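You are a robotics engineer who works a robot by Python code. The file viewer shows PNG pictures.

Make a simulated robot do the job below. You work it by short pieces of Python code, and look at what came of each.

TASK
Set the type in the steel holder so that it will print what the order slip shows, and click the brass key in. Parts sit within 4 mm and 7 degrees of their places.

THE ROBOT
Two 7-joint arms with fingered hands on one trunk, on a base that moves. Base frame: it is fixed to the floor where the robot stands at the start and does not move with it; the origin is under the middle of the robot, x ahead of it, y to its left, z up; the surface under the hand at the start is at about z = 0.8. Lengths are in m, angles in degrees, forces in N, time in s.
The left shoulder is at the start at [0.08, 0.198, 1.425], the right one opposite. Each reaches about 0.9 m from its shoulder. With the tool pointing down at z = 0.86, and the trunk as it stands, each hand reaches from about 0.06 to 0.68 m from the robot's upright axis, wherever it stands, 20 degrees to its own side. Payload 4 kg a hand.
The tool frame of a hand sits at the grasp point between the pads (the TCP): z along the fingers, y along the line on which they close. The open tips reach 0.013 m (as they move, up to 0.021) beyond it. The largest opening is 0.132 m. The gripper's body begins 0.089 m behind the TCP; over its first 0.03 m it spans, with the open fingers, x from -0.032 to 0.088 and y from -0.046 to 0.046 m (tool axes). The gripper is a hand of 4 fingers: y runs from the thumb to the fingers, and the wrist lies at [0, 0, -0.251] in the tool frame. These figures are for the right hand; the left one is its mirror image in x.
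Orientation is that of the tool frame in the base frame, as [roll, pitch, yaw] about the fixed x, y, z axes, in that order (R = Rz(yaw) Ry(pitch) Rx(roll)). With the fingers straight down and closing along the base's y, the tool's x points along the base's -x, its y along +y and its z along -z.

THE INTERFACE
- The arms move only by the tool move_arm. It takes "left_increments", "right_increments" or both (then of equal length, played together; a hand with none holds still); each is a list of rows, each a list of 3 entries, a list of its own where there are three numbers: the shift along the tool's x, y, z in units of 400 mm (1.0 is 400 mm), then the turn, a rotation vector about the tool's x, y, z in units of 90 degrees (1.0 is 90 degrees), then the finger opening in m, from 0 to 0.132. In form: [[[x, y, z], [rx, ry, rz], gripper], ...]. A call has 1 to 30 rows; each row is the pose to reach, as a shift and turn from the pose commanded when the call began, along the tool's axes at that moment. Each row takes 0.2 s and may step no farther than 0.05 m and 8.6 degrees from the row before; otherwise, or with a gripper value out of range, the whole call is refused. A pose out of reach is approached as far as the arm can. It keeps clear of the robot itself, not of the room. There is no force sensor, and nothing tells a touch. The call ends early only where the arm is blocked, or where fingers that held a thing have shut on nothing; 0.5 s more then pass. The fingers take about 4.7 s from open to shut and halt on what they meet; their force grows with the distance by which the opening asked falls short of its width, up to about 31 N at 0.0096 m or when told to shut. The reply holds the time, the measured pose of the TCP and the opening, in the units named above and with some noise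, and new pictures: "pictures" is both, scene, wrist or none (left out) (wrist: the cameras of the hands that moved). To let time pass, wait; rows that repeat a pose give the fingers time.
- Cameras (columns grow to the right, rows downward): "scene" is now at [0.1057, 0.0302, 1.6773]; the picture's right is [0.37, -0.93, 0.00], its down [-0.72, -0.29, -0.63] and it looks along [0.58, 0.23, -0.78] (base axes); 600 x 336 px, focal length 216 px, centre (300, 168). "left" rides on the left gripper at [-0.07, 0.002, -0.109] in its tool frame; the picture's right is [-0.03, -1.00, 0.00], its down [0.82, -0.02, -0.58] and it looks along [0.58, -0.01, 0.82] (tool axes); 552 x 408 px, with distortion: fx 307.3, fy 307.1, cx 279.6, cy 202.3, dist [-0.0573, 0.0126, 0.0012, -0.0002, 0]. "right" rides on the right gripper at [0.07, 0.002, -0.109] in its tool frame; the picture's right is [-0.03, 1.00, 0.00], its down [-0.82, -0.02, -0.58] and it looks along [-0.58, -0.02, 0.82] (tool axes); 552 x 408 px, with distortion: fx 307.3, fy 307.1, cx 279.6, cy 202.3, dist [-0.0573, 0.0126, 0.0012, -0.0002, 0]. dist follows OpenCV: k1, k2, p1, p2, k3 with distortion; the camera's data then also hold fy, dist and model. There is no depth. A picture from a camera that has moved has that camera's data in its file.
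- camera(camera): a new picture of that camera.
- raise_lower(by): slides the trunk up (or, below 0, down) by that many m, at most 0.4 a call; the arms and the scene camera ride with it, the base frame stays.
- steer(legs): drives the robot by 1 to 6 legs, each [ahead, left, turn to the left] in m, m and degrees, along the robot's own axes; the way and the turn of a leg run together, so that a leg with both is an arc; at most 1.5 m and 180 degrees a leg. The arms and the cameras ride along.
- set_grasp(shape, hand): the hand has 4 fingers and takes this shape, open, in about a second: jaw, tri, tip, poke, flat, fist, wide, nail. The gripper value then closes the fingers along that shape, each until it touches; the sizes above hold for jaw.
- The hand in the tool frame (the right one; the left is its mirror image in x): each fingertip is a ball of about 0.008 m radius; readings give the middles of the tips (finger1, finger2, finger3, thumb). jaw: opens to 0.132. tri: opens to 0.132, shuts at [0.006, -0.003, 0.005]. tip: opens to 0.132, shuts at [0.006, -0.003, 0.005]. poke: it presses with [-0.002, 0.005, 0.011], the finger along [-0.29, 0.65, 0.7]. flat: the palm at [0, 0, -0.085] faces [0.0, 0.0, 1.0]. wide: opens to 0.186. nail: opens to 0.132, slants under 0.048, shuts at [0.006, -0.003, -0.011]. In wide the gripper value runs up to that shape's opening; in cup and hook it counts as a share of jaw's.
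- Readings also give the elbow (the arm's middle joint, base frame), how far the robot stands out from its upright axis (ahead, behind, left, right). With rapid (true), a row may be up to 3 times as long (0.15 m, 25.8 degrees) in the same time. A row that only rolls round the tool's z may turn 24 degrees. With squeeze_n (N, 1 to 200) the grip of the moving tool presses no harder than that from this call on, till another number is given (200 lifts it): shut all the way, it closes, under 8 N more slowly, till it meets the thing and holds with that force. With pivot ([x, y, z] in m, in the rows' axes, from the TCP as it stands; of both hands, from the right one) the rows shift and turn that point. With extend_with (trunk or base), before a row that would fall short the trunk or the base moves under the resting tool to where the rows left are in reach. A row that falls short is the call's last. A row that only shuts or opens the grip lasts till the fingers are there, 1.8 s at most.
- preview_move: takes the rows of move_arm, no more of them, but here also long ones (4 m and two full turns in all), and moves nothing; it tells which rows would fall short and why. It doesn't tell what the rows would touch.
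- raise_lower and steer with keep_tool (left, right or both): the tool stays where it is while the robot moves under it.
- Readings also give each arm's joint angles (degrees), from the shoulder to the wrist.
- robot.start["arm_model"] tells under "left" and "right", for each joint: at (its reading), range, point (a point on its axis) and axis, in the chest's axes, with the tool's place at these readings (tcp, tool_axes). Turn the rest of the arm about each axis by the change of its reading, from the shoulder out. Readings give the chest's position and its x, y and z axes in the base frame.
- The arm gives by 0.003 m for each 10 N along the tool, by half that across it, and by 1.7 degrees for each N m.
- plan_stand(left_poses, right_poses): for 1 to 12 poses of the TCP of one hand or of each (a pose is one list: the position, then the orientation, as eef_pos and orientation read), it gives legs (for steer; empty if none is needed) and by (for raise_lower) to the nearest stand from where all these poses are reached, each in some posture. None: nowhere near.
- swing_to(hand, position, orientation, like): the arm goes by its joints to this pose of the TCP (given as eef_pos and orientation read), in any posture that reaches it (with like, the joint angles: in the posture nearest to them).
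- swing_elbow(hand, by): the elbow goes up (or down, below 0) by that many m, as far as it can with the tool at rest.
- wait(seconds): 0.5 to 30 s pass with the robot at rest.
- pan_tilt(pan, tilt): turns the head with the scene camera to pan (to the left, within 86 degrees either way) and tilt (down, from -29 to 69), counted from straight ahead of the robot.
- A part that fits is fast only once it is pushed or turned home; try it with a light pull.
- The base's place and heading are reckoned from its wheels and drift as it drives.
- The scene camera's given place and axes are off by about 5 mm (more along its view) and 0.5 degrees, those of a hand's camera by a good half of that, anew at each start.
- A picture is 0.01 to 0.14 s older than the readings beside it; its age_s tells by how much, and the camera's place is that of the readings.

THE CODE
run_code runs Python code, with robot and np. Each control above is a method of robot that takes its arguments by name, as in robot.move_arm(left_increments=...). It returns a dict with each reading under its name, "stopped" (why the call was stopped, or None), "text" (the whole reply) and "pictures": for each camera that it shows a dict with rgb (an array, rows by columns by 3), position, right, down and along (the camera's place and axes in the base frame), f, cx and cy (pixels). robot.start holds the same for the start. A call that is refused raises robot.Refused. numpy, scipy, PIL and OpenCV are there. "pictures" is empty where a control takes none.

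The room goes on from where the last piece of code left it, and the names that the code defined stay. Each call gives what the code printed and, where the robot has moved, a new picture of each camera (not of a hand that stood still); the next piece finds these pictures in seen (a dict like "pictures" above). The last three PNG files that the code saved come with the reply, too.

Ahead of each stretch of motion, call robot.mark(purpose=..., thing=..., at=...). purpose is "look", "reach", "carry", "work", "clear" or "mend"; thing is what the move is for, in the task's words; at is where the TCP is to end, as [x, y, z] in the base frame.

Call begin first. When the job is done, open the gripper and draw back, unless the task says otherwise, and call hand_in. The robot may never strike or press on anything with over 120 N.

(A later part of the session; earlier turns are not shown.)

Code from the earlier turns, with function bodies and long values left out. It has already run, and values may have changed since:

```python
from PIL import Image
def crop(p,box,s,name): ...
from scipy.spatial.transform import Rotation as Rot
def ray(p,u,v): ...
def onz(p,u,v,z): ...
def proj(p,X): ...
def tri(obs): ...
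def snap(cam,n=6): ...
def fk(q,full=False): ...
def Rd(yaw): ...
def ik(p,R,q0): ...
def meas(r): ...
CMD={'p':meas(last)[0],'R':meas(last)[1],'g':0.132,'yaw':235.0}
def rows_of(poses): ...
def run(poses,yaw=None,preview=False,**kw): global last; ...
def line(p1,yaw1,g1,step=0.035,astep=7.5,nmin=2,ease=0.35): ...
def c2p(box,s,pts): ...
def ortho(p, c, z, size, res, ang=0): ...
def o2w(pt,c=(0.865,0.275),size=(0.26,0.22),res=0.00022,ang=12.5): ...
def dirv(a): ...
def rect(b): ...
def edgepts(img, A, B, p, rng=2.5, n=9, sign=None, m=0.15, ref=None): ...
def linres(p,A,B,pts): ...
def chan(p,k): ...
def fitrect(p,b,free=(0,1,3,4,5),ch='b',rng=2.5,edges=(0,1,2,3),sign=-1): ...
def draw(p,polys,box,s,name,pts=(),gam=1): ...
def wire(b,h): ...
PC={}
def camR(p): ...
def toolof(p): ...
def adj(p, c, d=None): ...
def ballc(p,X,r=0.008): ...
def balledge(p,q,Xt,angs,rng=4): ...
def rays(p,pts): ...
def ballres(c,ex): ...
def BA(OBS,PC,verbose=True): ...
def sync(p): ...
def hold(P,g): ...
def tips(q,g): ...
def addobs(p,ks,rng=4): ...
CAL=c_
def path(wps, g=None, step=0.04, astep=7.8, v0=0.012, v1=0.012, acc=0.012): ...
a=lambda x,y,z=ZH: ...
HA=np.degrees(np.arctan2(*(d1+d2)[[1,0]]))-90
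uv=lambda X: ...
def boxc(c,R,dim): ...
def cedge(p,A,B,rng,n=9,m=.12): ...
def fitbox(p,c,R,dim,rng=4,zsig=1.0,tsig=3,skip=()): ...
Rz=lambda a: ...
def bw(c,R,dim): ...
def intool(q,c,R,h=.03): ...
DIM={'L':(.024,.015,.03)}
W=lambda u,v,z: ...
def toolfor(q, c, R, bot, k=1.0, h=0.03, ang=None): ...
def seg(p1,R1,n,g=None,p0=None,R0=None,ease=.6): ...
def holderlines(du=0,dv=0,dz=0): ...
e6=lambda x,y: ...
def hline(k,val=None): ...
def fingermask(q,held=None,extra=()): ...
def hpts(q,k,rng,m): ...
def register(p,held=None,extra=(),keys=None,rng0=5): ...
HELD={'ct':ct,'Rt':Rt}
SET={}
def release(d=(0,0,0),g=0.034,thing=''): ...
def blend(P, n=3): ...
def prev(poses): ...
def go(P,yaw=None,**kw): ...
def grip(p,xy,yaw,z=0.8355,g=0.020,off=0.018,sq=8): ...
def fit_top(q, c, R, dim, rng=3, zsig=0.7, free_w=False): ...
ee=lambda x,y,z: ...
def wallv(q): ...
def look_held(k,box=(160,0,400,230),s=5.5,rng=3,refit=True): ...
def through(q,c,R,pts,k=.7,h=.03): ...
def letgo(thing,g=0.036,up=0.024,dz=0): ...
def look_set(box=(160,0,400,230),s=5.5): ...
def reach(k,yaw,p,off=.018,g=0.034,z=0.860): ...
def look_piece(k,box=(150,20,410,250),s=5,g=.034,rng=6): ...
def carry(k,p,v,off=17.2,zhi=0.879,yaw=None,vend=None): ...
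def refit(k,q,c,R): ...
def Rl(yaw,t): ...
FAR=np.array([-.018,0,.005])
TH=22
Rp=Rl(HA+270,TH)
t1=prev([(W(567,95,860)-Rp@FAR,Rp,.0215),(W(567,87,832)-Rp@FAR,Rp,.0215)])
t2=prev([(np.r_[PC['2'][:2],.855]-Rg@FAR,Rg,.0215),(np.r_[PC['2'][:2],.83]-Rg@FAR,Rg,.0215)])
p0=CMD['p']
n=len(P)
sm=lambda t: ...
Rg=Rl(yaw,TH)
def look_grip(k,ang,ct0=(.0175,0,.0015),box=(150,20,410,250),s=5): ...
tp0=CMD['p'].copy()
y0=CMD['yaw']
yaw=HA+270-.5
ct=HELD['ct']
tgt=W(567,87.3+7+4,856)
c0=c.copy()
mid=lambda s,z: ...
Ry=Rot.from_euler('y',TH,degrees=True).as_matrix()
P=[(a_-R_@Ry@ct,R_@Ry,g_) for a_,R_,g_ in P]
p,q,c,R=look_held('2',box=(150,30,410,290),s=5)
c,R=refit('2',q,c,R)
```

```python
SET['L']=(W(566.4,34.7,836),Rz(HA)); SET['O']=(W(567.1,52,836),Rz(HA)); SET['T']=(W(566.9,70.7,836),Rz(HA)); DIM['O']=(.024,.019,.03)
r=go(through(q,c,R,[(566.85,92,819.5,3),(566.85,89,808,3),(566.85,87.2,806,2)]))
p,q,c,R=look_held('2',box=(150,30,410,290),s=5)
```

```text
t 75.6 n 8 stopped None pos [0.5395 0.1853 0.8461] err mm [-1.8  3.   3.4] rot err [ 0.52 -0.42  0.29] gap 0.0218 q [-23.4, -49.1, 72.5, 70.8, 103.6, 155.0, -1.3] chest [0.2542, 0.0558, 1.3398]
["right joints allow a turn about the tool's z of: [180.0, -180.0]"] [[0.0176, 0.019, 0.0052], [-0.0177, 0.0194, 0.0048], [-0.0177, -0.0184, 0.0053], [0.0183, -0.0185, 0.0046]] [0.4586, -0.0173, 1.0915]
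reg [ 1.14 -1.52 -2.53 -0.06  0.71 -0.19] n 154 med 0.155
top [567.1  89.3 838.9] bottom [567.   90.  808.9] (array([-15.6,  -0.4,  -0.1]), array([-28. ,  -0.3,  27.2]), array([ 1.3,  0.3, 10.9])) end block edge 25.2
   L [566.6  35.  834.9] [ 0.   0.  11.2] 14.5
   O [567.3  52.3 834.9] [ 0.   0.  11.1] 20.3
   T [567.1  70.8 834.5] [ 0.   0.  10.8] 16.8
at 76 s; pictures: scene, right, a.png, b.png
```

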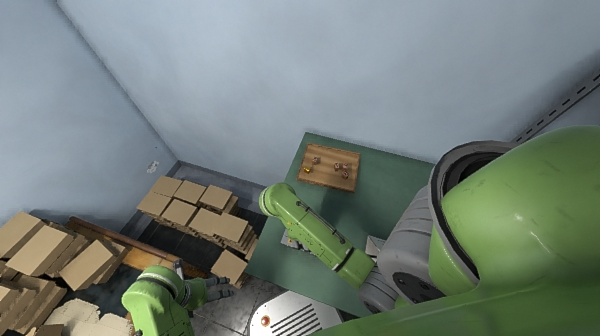

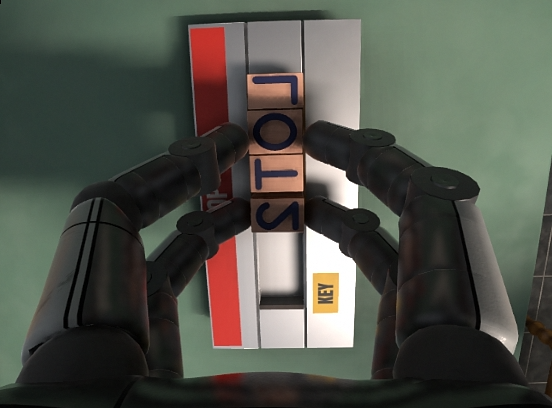

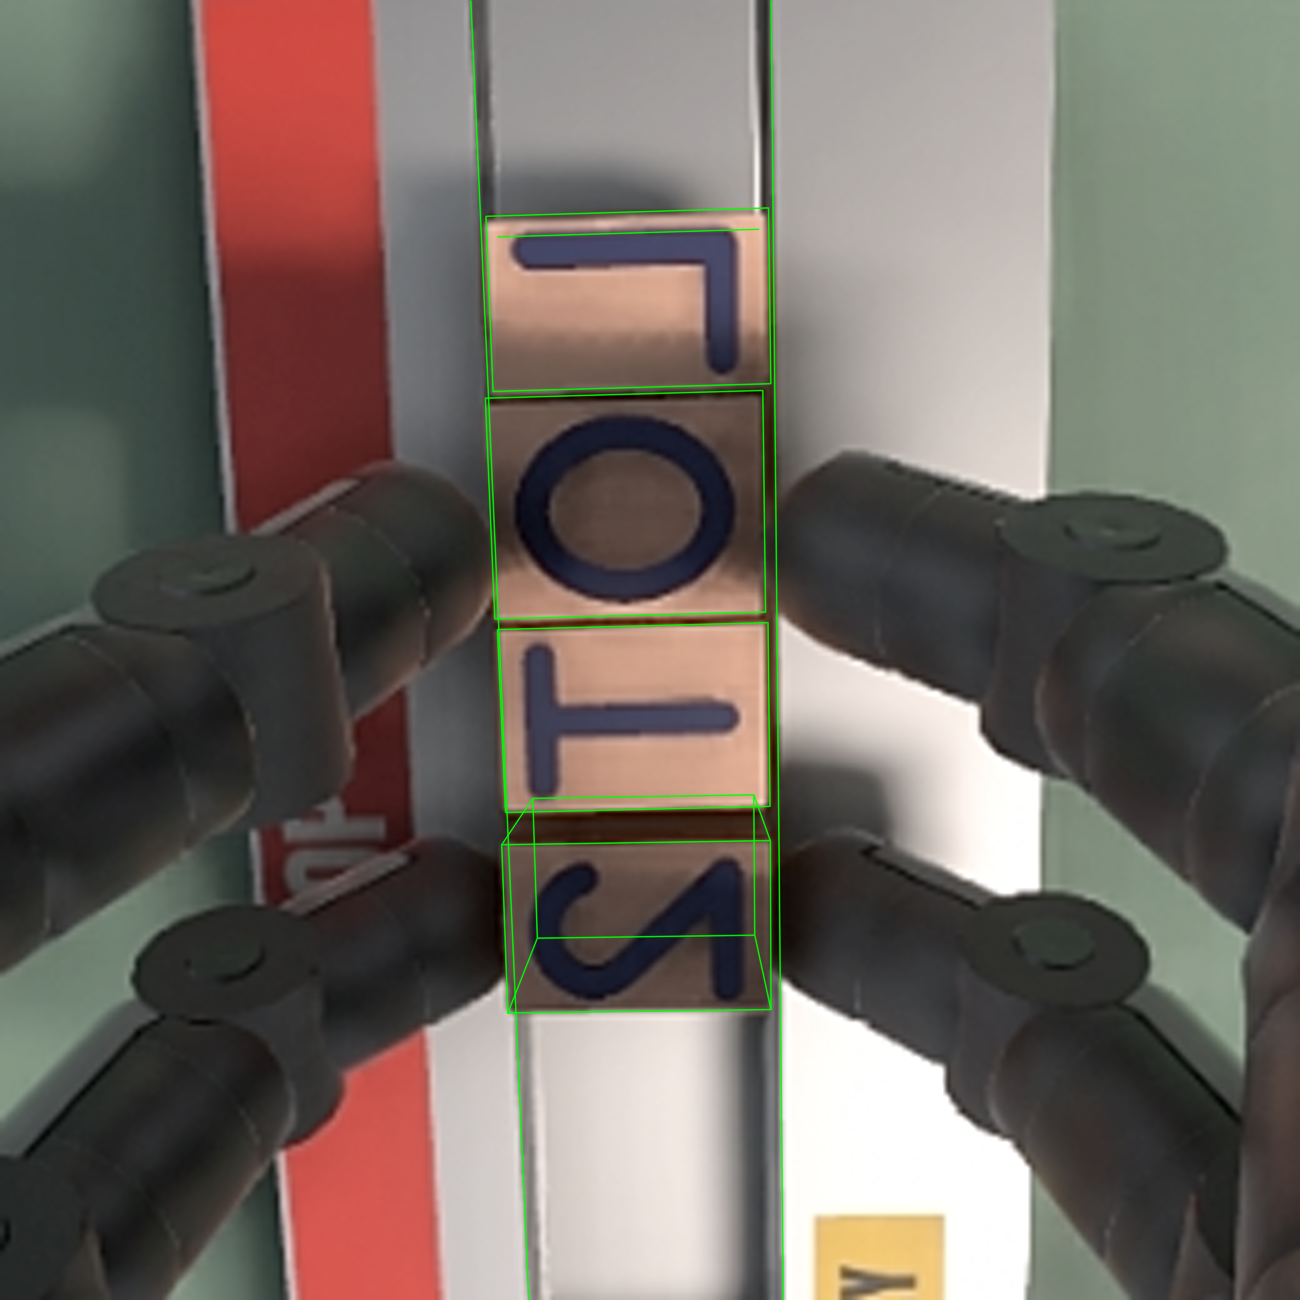

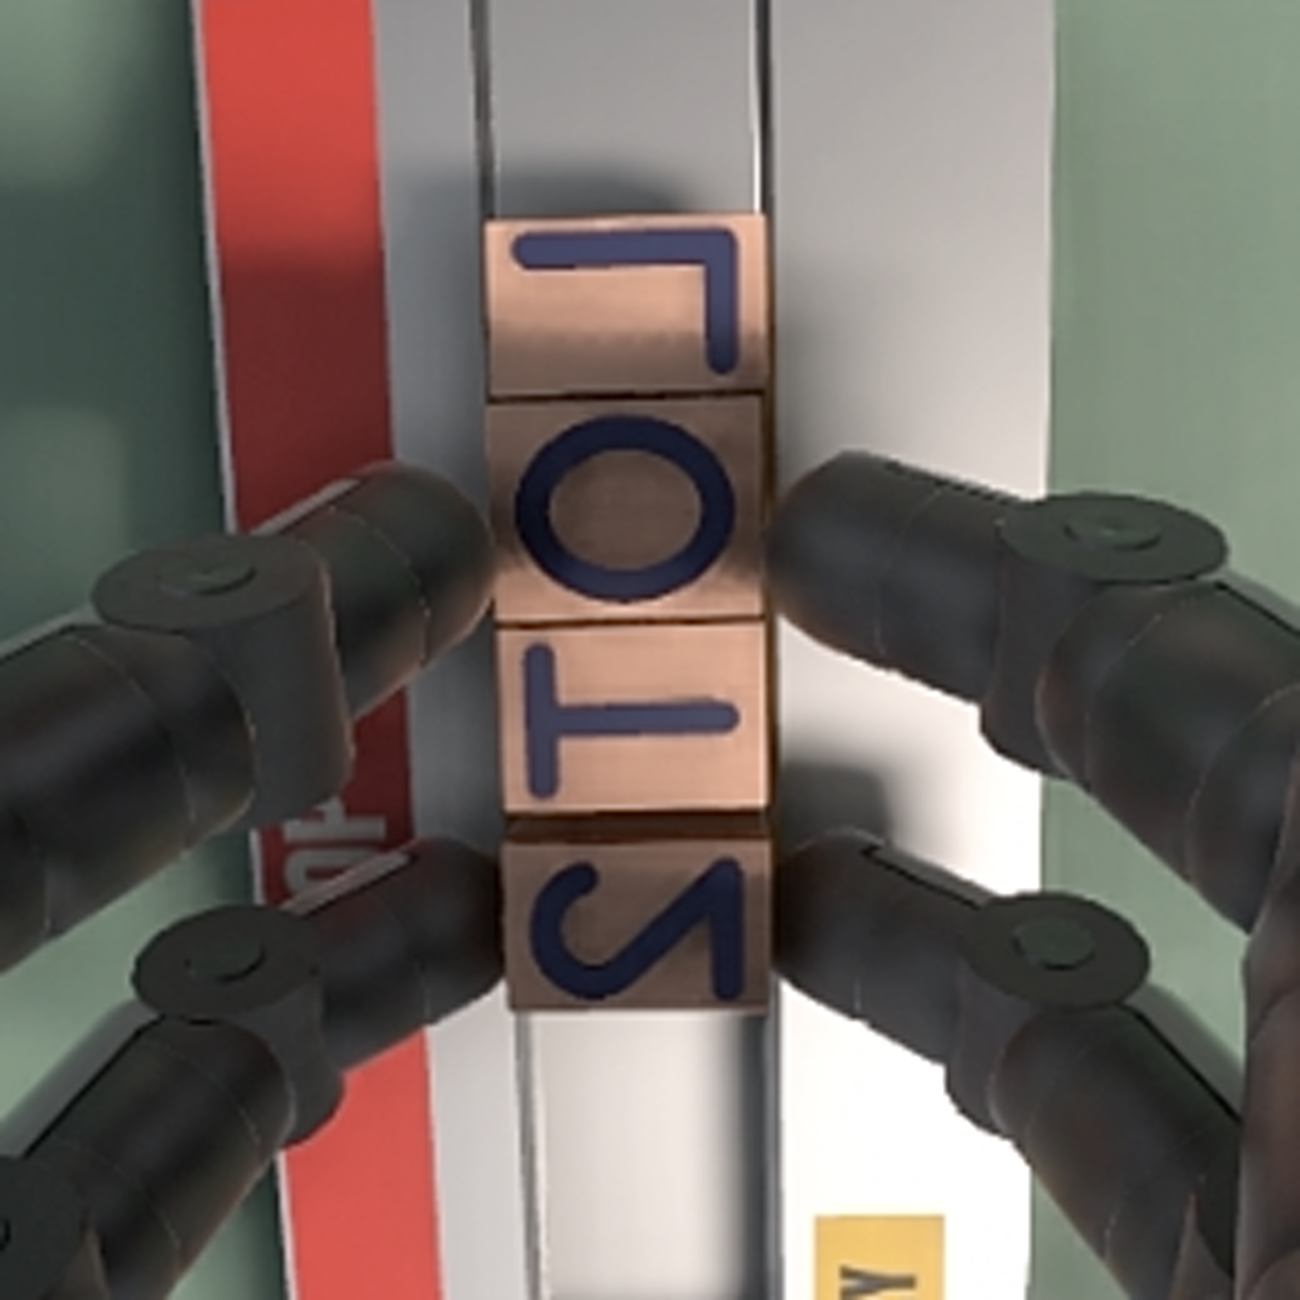

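```python
r=go(through(q,c,R,[(566.9,87.8,807.8,1),(566.9,87.4,805.7,1)],k=.5))
p,q,c,R=look_held('2',box=(150,30,410,290),s=5)
```

```text
t 76.1 n 2 stopped None pos [0.5398 0.1848 0.846 ] err mm [-1.7  2.7  4. ] rot err [ 0.21 -0.39 -0.32] gap 0.0218 q [-23.3, -48.9, 72.9, 70.0, 103.2, 155.4, -1.7] chest [0.2539, 0.0552, 1.3411]
["right joints allow a turn about the tool's z of: [180.0, -180.0]"] [[0.0176, 0.019, 0.0052], [-0.0177, 0.0194, 0.0048], [-0.0181, -0.0177, 0.0046], [0.0183, -0.0185, 0.0046]] [0.4571, -0.0176, 1.0934]
reg [ 2.71 -0.5  -1.7  -0.01  0.52 -0.07] n 154 med 0.11
top [567.3  89.1 838.4] bottom [567.2  89.4 808.4] (array([-15.9,  -0.3,   0.2]), array([-28.4,  -0.3,  27.4]), array([ 0.7,  0.2, 10.3])) end block edge 25.1
   L [566.5  35.  834.9] [ 0.   0.  11.3] 14.5
   O [567.3  52.1 833.5] [ 0.   0.  11.8] 19.8
   T [567.   70.6 835.4] [ 0.  0. 11.] 17.2
at 76 s; pictures: scene, a.png, b.png
```

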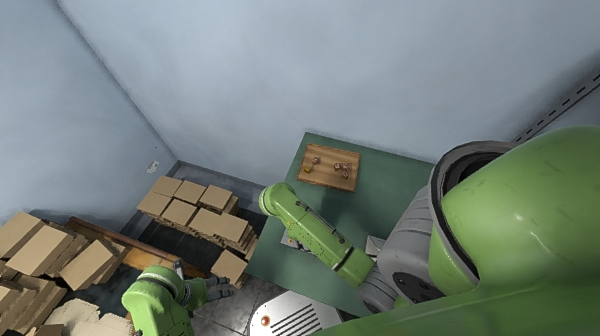

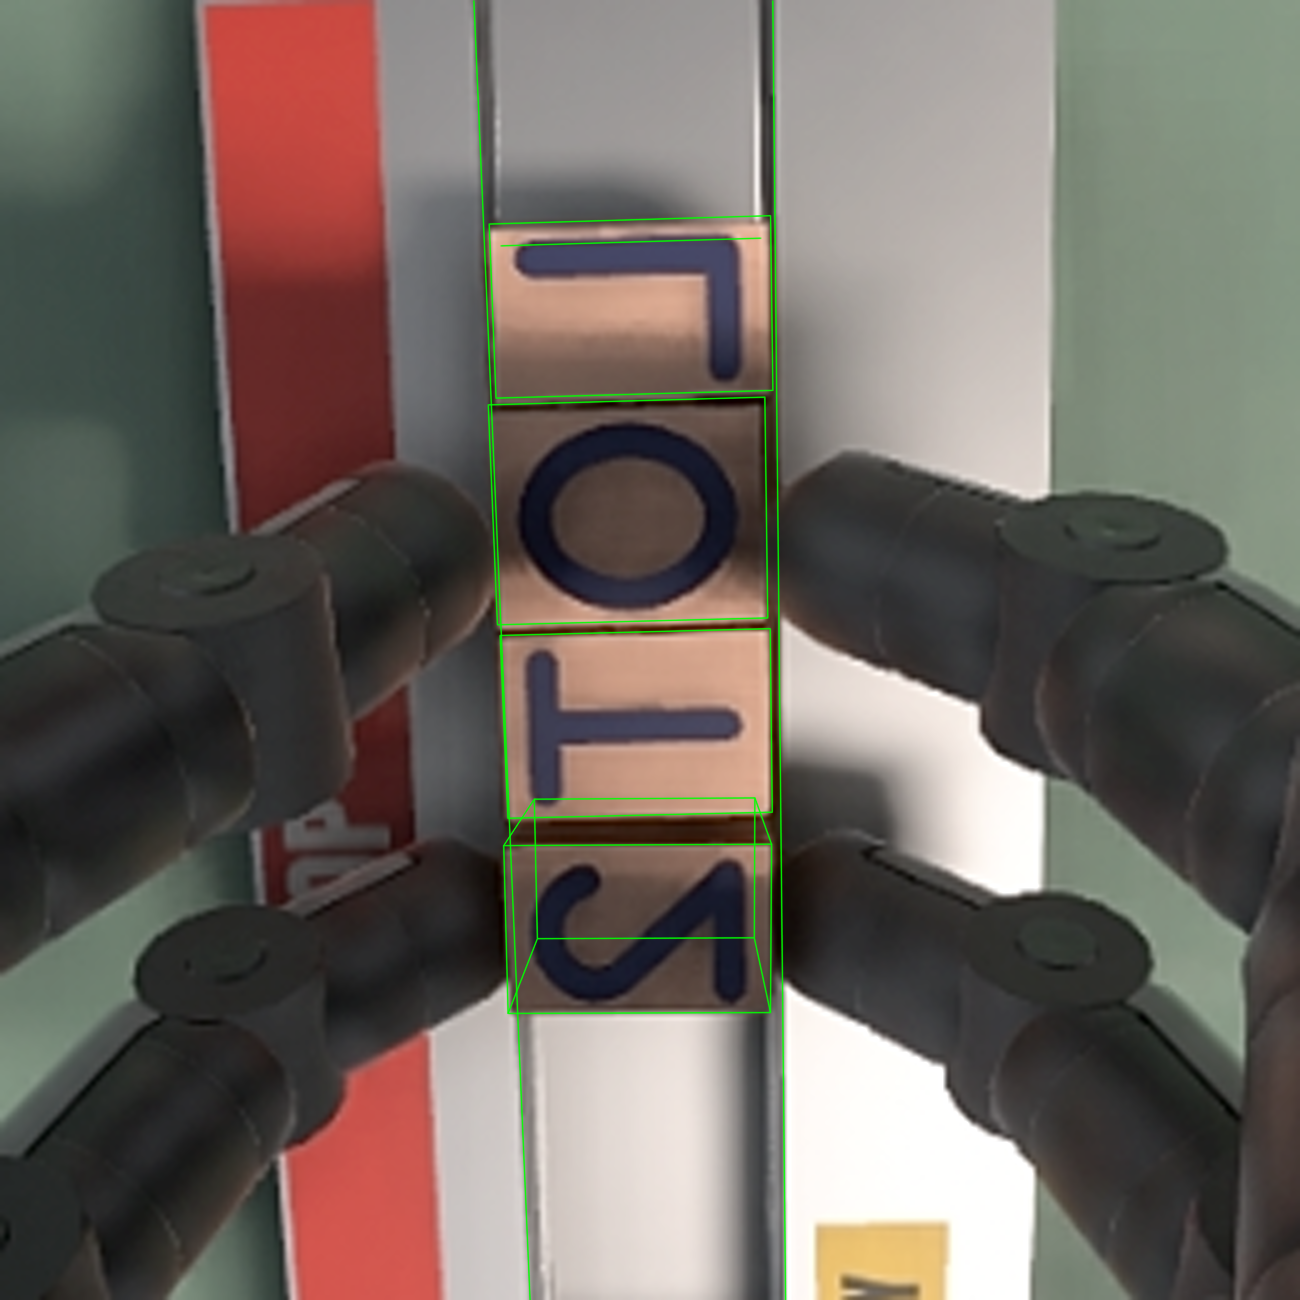

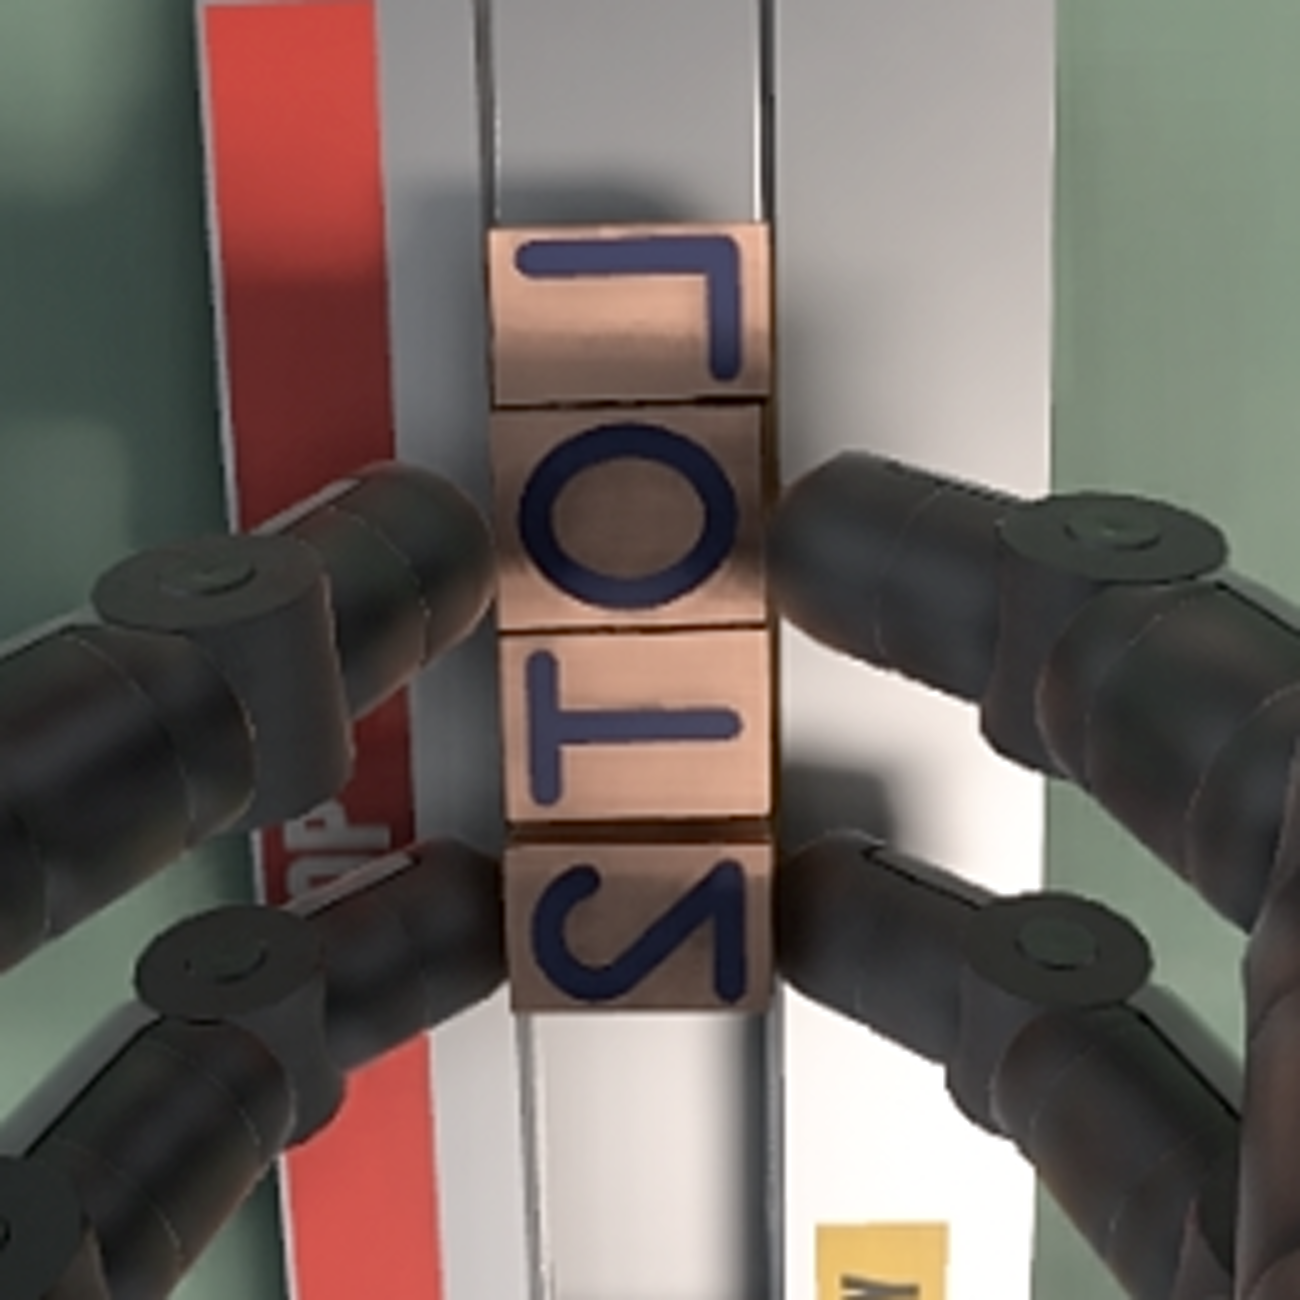

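```python
SET['2']=(W(567.1,88.8,836),Rz(HA))
r=letgo('type 2',g=0.034,up=0.027)
p,q=look_set(box=(150,30,410,290),s=5)
for j in SET:
    cj,Rj,dm=fit_top(q,*SET[j],DIM[j],rng=2.5,free_w=True,zsig=2); print('  ',j,uv(cj),intool(q,cj,Rj)[2],round(dm[1]*1000,1))
draw(q,[],(215,40,345,240),6,'b.png',gam=.75)
```

```text
t 78.7 n 5 stopped None pos [0.5414 0.1809 0.8669] err mm [-0.  -3.  -5.1] rot err [-0.4  -0.59 -0.01] gap 0.0335 q [-23.2, -53.6, 80.6, 67.6, 99.4, 159.2, -5.5] chest [0.2539, 0.0562, 1.3389]
["right joints allow a turn about the tool's z of: [180.0, -180.0]"] [[0.0176, 0.0252, 0.0061], [-0.0173, 0.0252, 0.0056], [-0.018, -0.0253, 0.0053], [0.0182, -0.0252, 0.0051]] [0.4573, -0.0202, 1.1081]
reg [ 1.08 -1.4  -1.83 -0.02  0.84 -0.04] n 164 med 0.11
[567.6  70.6 865.9]
   L [566.2  35.9 840.7] [ 0.   0.  11.2] 15.0
   O [567.2  52.4 834.3] [ 0.   0.  11.6] 18.8
   T [567.1  70.6 834.3] [ 0.   0.  11.2] 17.5
   2 [566.5  88.3 843.2] [ 0.   0.  10.7] 14.7
at 79 s; pictures: scene, right, a.png, b.png
```

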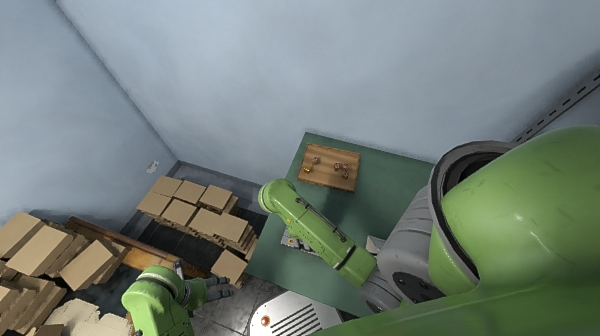

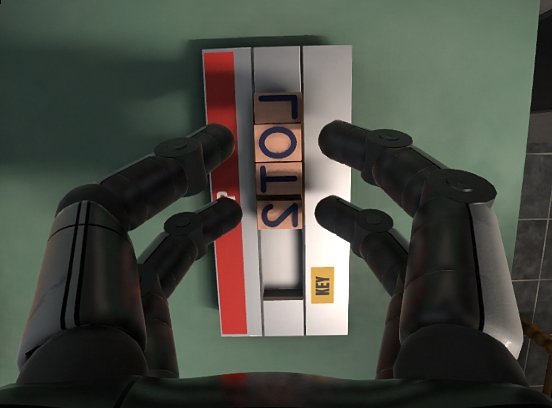

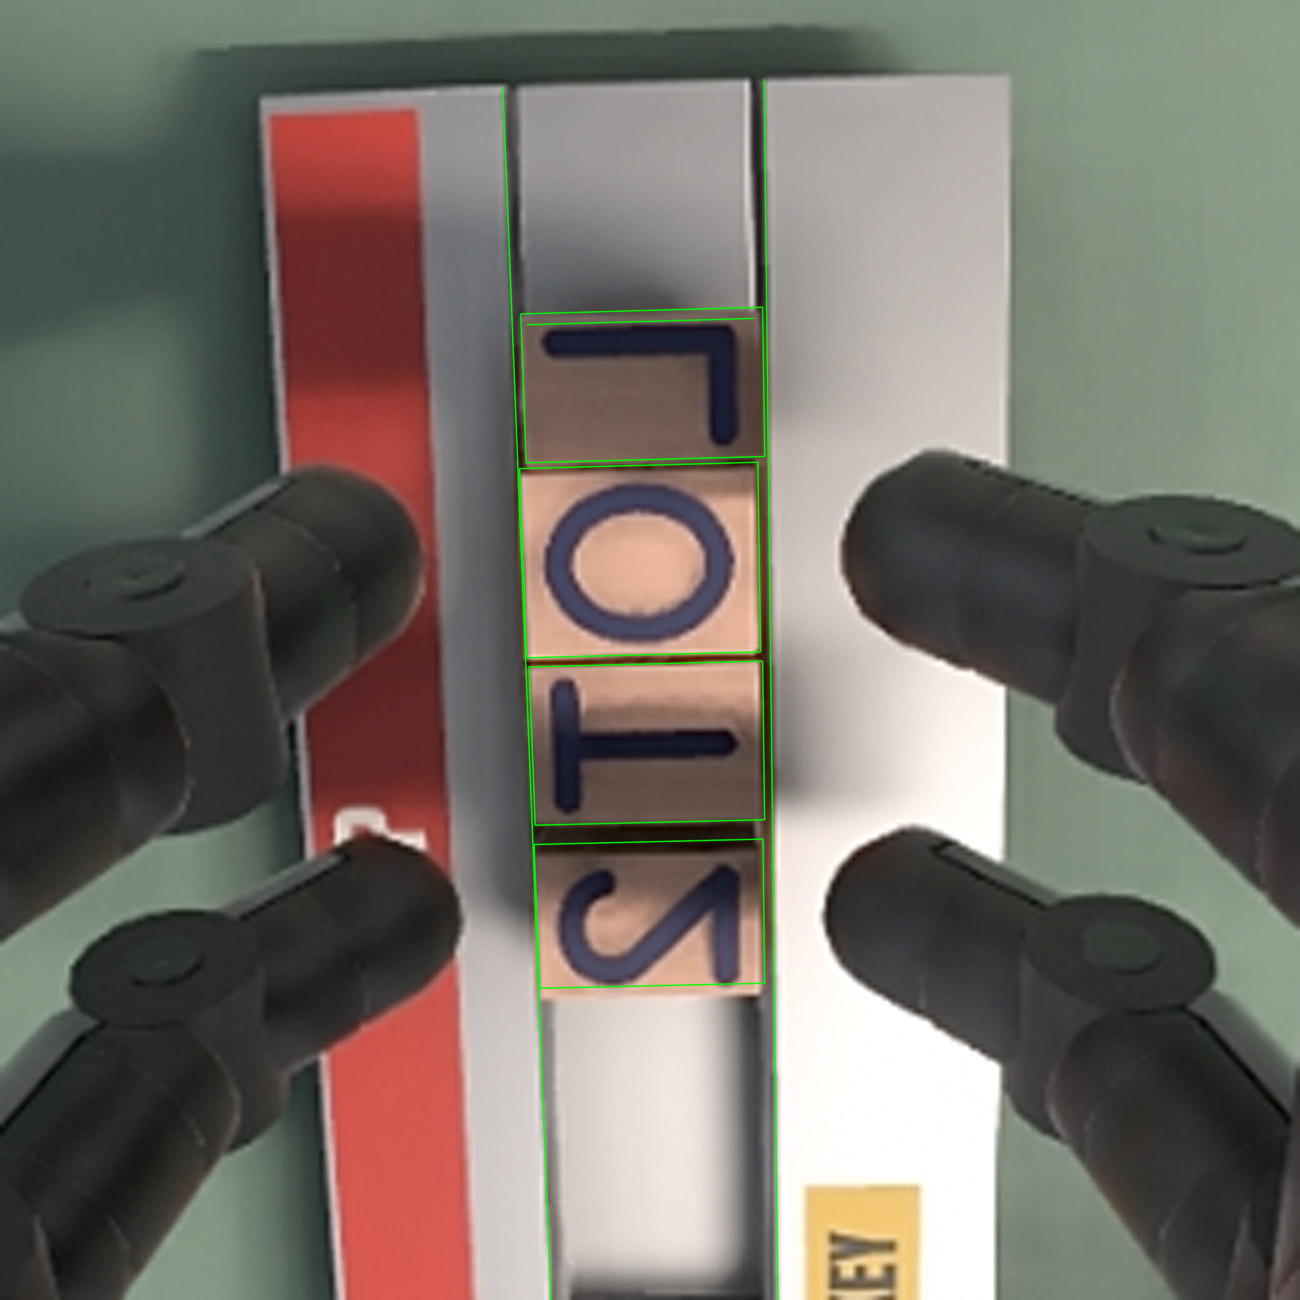

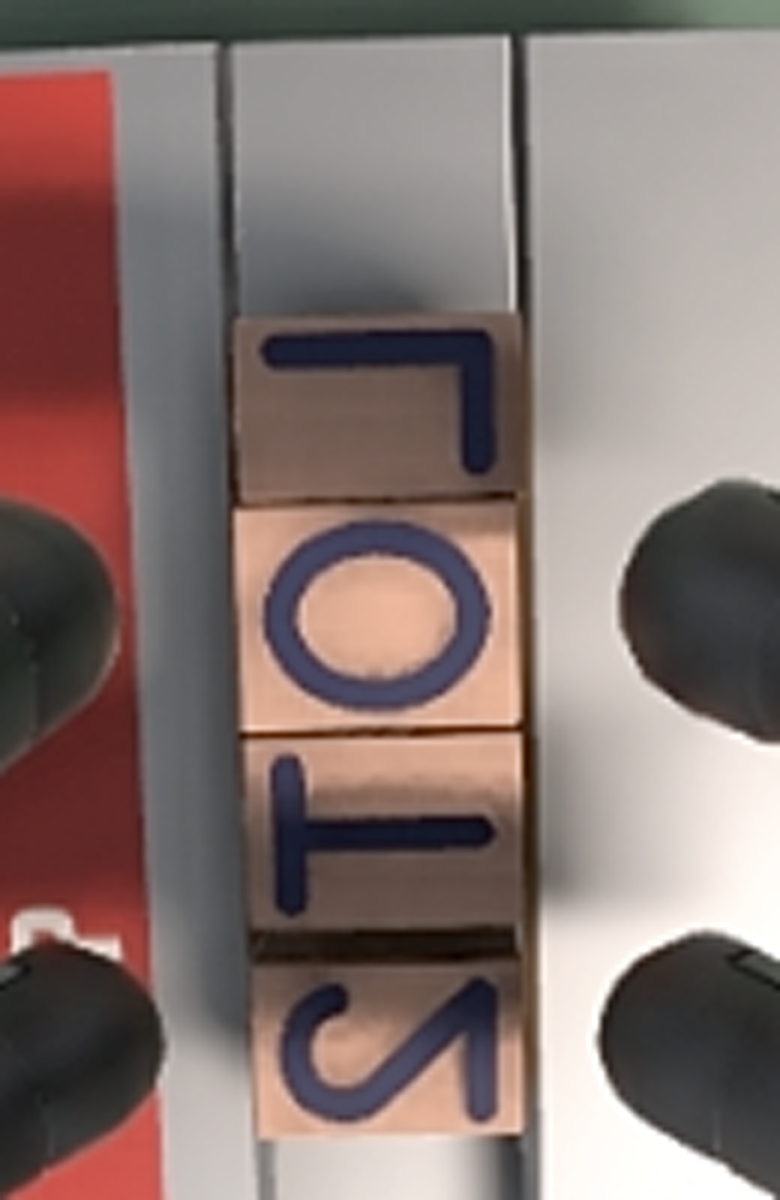

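```python
SET['2']=(W(567.1,89.6,836),Rz(HA))
def reach(k,yaw,p,off=.018,g=0.034,z=0.860,nb=4):
    sync(p); tgt=np.r_[PC[k][:2],z]-off*dirv(yaw); p0=CMD['p']; y0=CMD['yaw']
    robot.mark(purpose="reach",thing=('brass key' if k=='K' else 'type '+k),at=[float(tgt[0]),float(tgt[1]),0.836])
    mid=lambda s:(*(p0+(tgt-p0)*s)[:2],0.867,y0+(yaw-y0)*s)
    return go(blend(path([mid(.2),mid(.8),(*tgt,yaw)],g=g,v0=.01,v1=.008,acc=.01),nb),yaw)
DIM['7']=(.024,.0148,.03)
r=reach('7',306.8,p,nb=9)
p,q,c,R=look_piece('7')
```

```text
t 81.7 n 12 stopped None pos [0.8496 0.2532 0.8583] err mm [-1.6  1.8 -1.7] rot err [ 0.22  0.04 -0.1 ] gap 0.0335 q [22.9, -1.5, 54.1, 46.6, 137.6, 122.9, -47.2] chest [0.256, 0.0567, 1.3385]
["right joints allow a turn about the tool's z of: [230.0, -130.0]"] [[0.0176, 0.0252, 0.0061], [-0.0173, 0.0252, 0.0056], [-0.018, -0.0253, 0.0053], [0.0182, -0.0252, 0.0051]] [0.5893, 0.0909, 1.0981]
7 [0.8618 0.2364 0.8359] (array([20.4,  1. , 22.9]), array([20.5,  1. , 52.9]), array([ 0. ,  0. , 57.6])) (0.024, np.float64(0.013584238807938073), 0.03) tcp [0.8505 0.2533 0.8588]
at 82 s; pictures: scene, right, a.png
```

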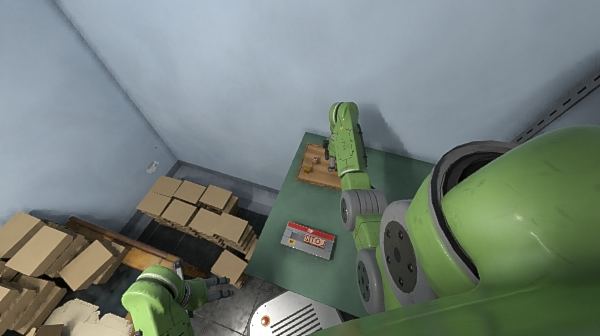

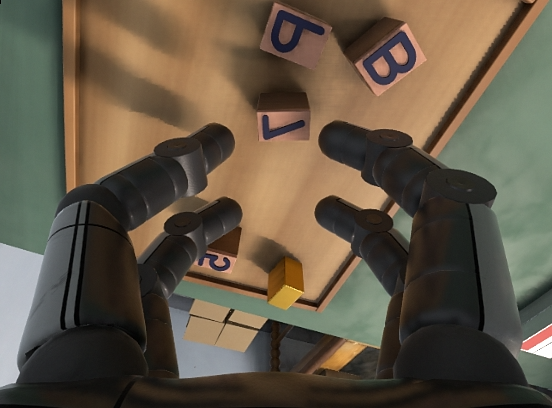

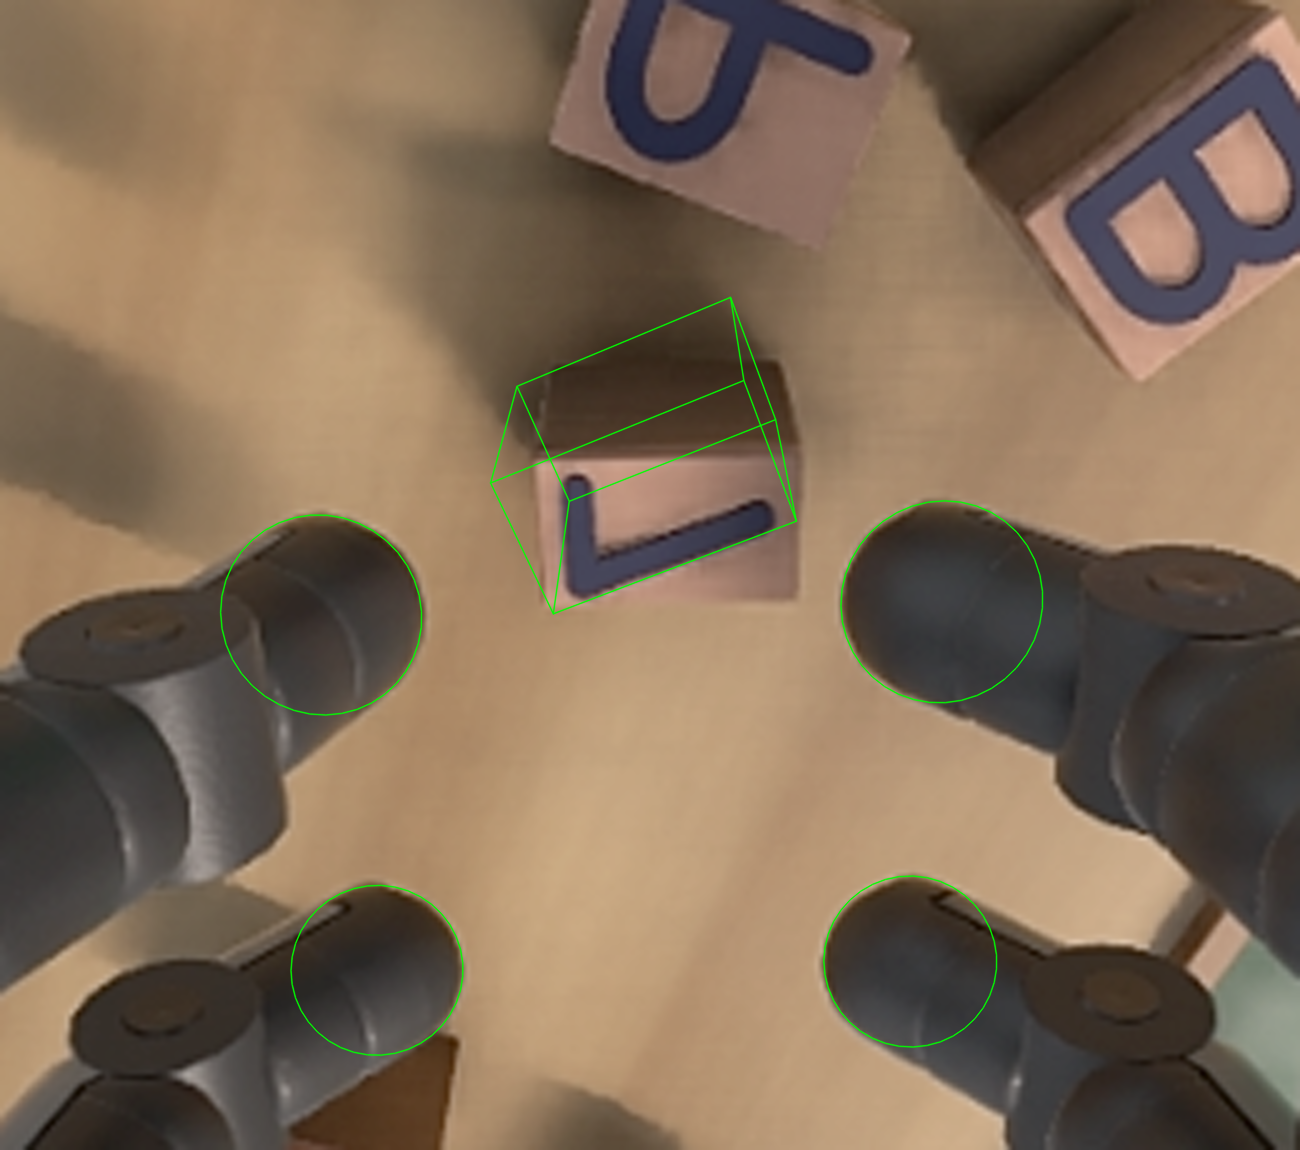

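```python
def from_corners(k,q,cs,box=(150,20,410,250),s=5,z=.8345,ang=None):
    X=np.array([onz(q,*x,z) for x in c2p(box,s,cs)]); print('sides',np.linalg.norm(X-np.roll(X,-1,0),axis=1),'dir',np.degrees(np.arctan2(*(X[0]-X[1]+X[3]-X[2])[[1,0]])))
    c,R,dm=fit_top(q,X.mean(0),Rz(PC[k][3] if ang is None else ang),DIM[k],rng=1.6,zsig=.3,free_w=True); print(X.mean(0),c,intool(q,c,R),dm)
    draw(q,bw(c,R,dm),box,s,'a.png',gam=.75); return c,R
c,R=from_corners('7',q,[(533,452),(802,448),(798,601),(543,604)])
v7=p
Image.fromarray(ortho(q,PC['B'][:2],0.8355,(0.04,0.04),0.00006,77)).save('b.png')
```

```text
sides [0.0239 0.0146 0.0239 0.0145] dir 36.34360977062603
[0.8583 0.2375 0.8345] [0.8578 0.2379 0.8329] (array([16.8,  3.3, 25.9]), array([16.8,  3.3, 55.9]), array([ 0.,  0., 37.])) (0.024, np.float64(0.015085677634177152), 0.03)
at 82 s; pictures: a.png, b.png
```

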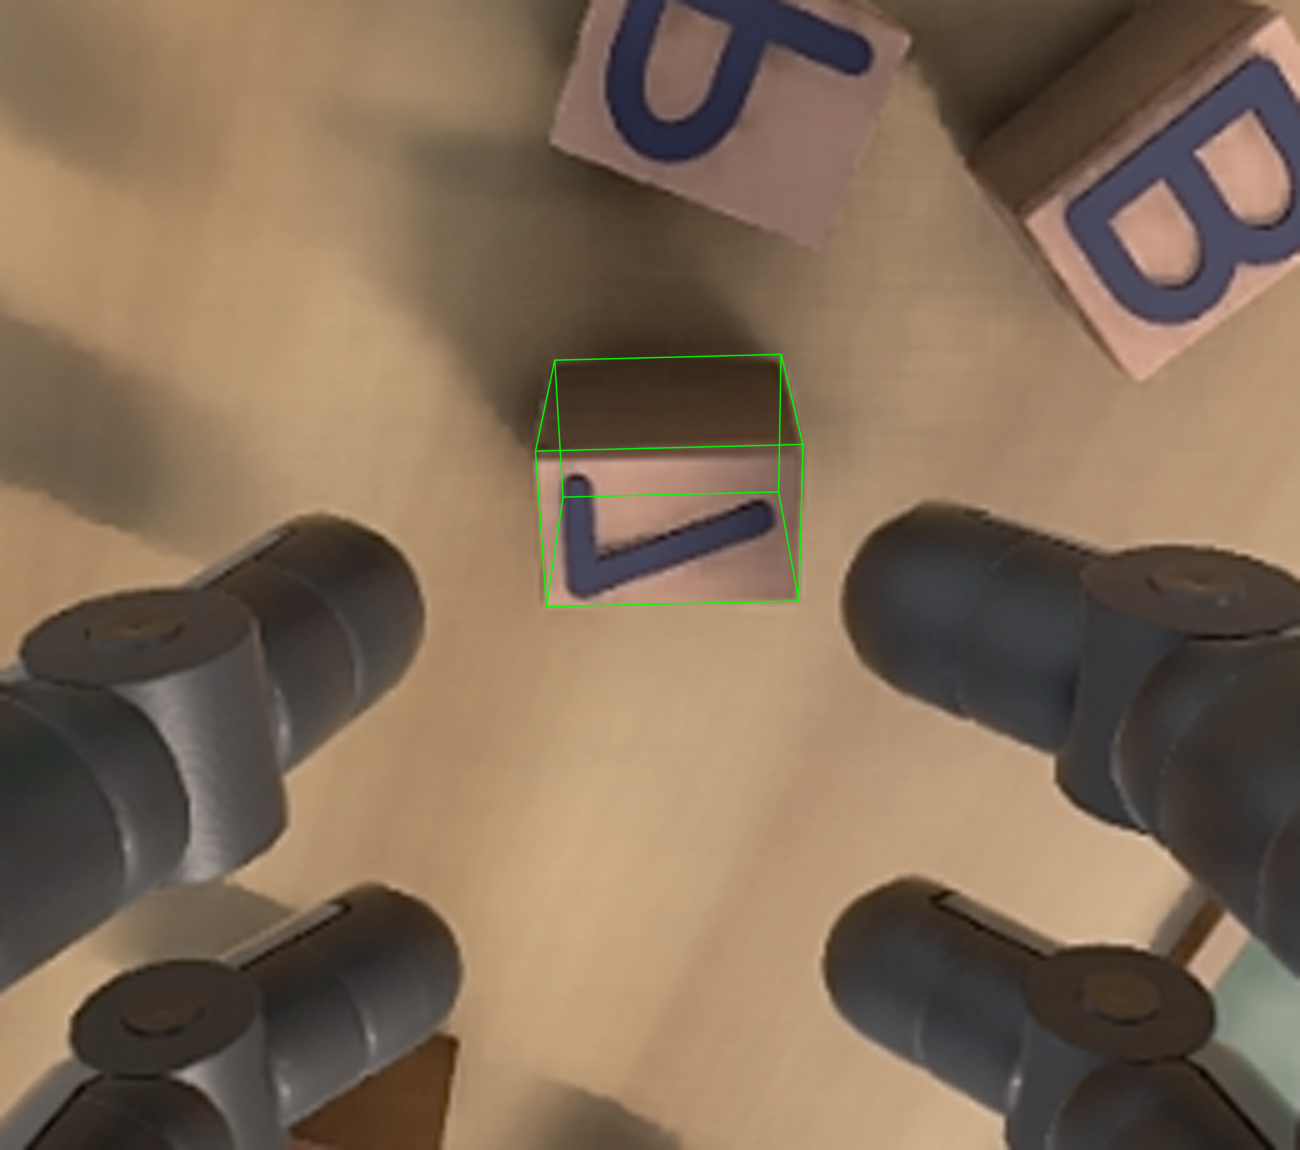

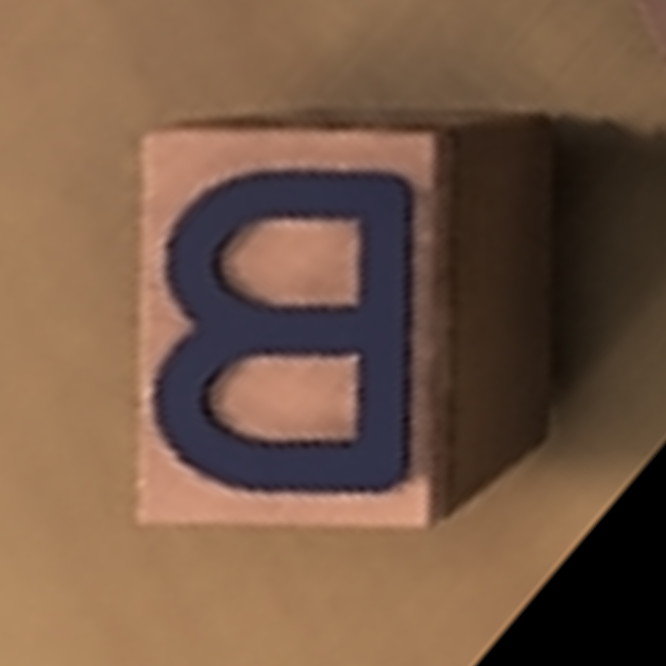

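```python
DIM['7']=(.024,.015,.03); DIM['B']=(.024,.0182,.03)
sync(p); yaw=306.7; tgt=np.array([0.8581,0.2377,0.8342])-.018*dirv(yaw)
r=go(seg(tgt+[0,0,.016],Rd(yaw),2,ease=0)+seg(tgt,Rd(yaw),3,p0=tgt+[0,0,.016],R0=Rd(yaw),ease=0)+[(tgt,Rd(yaw),.0215)],yaw,squeeze_n=5)
p,q,c,R=look_grip('7',36.7)
```

```text
t 84.9 n 6 stopped None pos [0.8462 0.2518 0.8358] err mm [-1.1 -0.3  1.6] rot err [0.16 0.12 0.5 ] gap 0.0215 q [22.7, -1.5, 50.8, 47.2, 140.0, 118.8, -45.2] chest [0.256, 0.0567, 1.3385]
["right joints allow a turn about the tool's z of: [220.0, -130.0]"] [[0.0174, 0.0197, 0.0052], [-0.018, 0.019, 0.0038], [-0.0177, -0.0165, 0.0041], [0.0173, -0.0181, 0.0057]] [0.5842, 0.0852, 1.087]
[0.8569 0.2372 0.8336] (array([17.6,  0.7,  0.7]), array([17.9,  0.7, 30.7]), array([-0.3, -0.1, 37.5])) [0.8468 0.2516 0.8344]
at 85 s; pictures: scene, right, a.png
```

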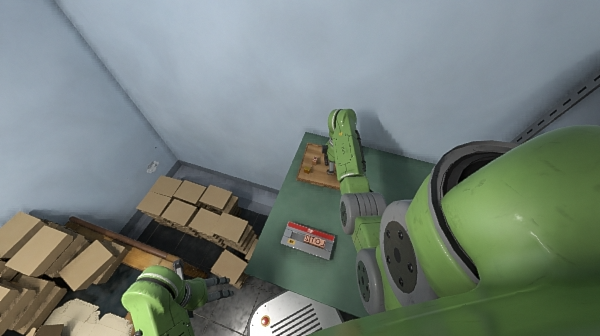

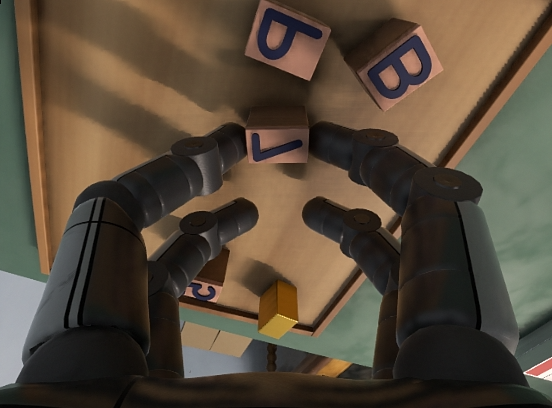

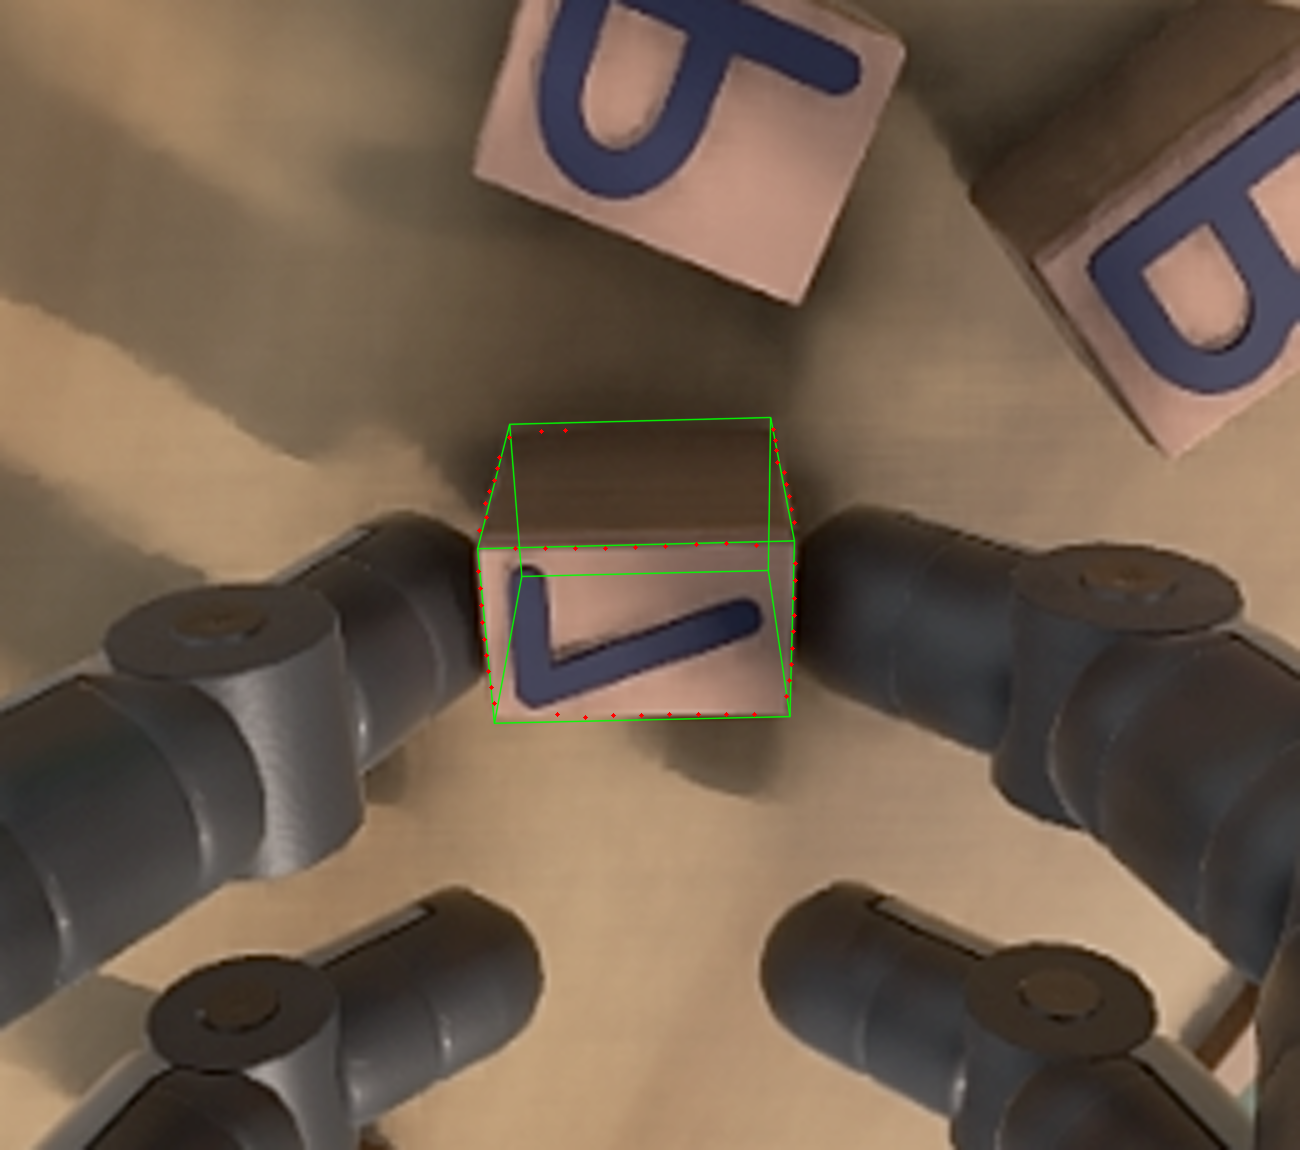

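```python
DIM['7']=(.024,.0146,.03); v7g=p
r=carry('7',p,97.4+7.3+6,zhi=0.876,vend=102.7)
p,q,c,R=look_held('7'); c,R=refit('7',q,c,R)
```

```text
t 88.5 n 13 stopped None pos [0.5298 0.2419 0.8546] err mm [-0.5  1.8 -1.4] rot err [-0.16 -0.23 -0.27] gap 0.02 q [-19.0, -48.1, 58.3, 94.1, 131.4, 132.0, 14.7] chest [0.2543, 0.0557, 1.3375]
["right joints allow a turn about the tool's z of: [170.0, -190.0]"] [[0.018, 0.0199, 0.0059], [-0.0174, 0.02, 0.0054], [-0.0177, -0.018, 0.0053], [0.0173, -0.0181, 0.0057]] [0.4475, -0.0529, 1.069]
reg [ 0.94 -1.83 -1.3  -0.01  0.01  0.03] n 48 med 0.16
top [567.2 114.4 854.1] bottom [567.2 114.  824.1] (array([18.1,  1.1,  0.3]), array([18.4,  1.1, 30.3]), array([-0.9, -0.1, 10.6])) end block edge nan
   2 [566.4  89.5 840. ] [ 0.   0.  11.1] 15.1
refit [567.2 114.4 854.2] [567.5 114.9 824.2] (array([18.1,  1.1,  0.3]), array([17.4,  0.8, 30.3]), array([ 1. , -0.5, 10.1]))
at 89 s; pictures: scene, right, a.png, b.png
```

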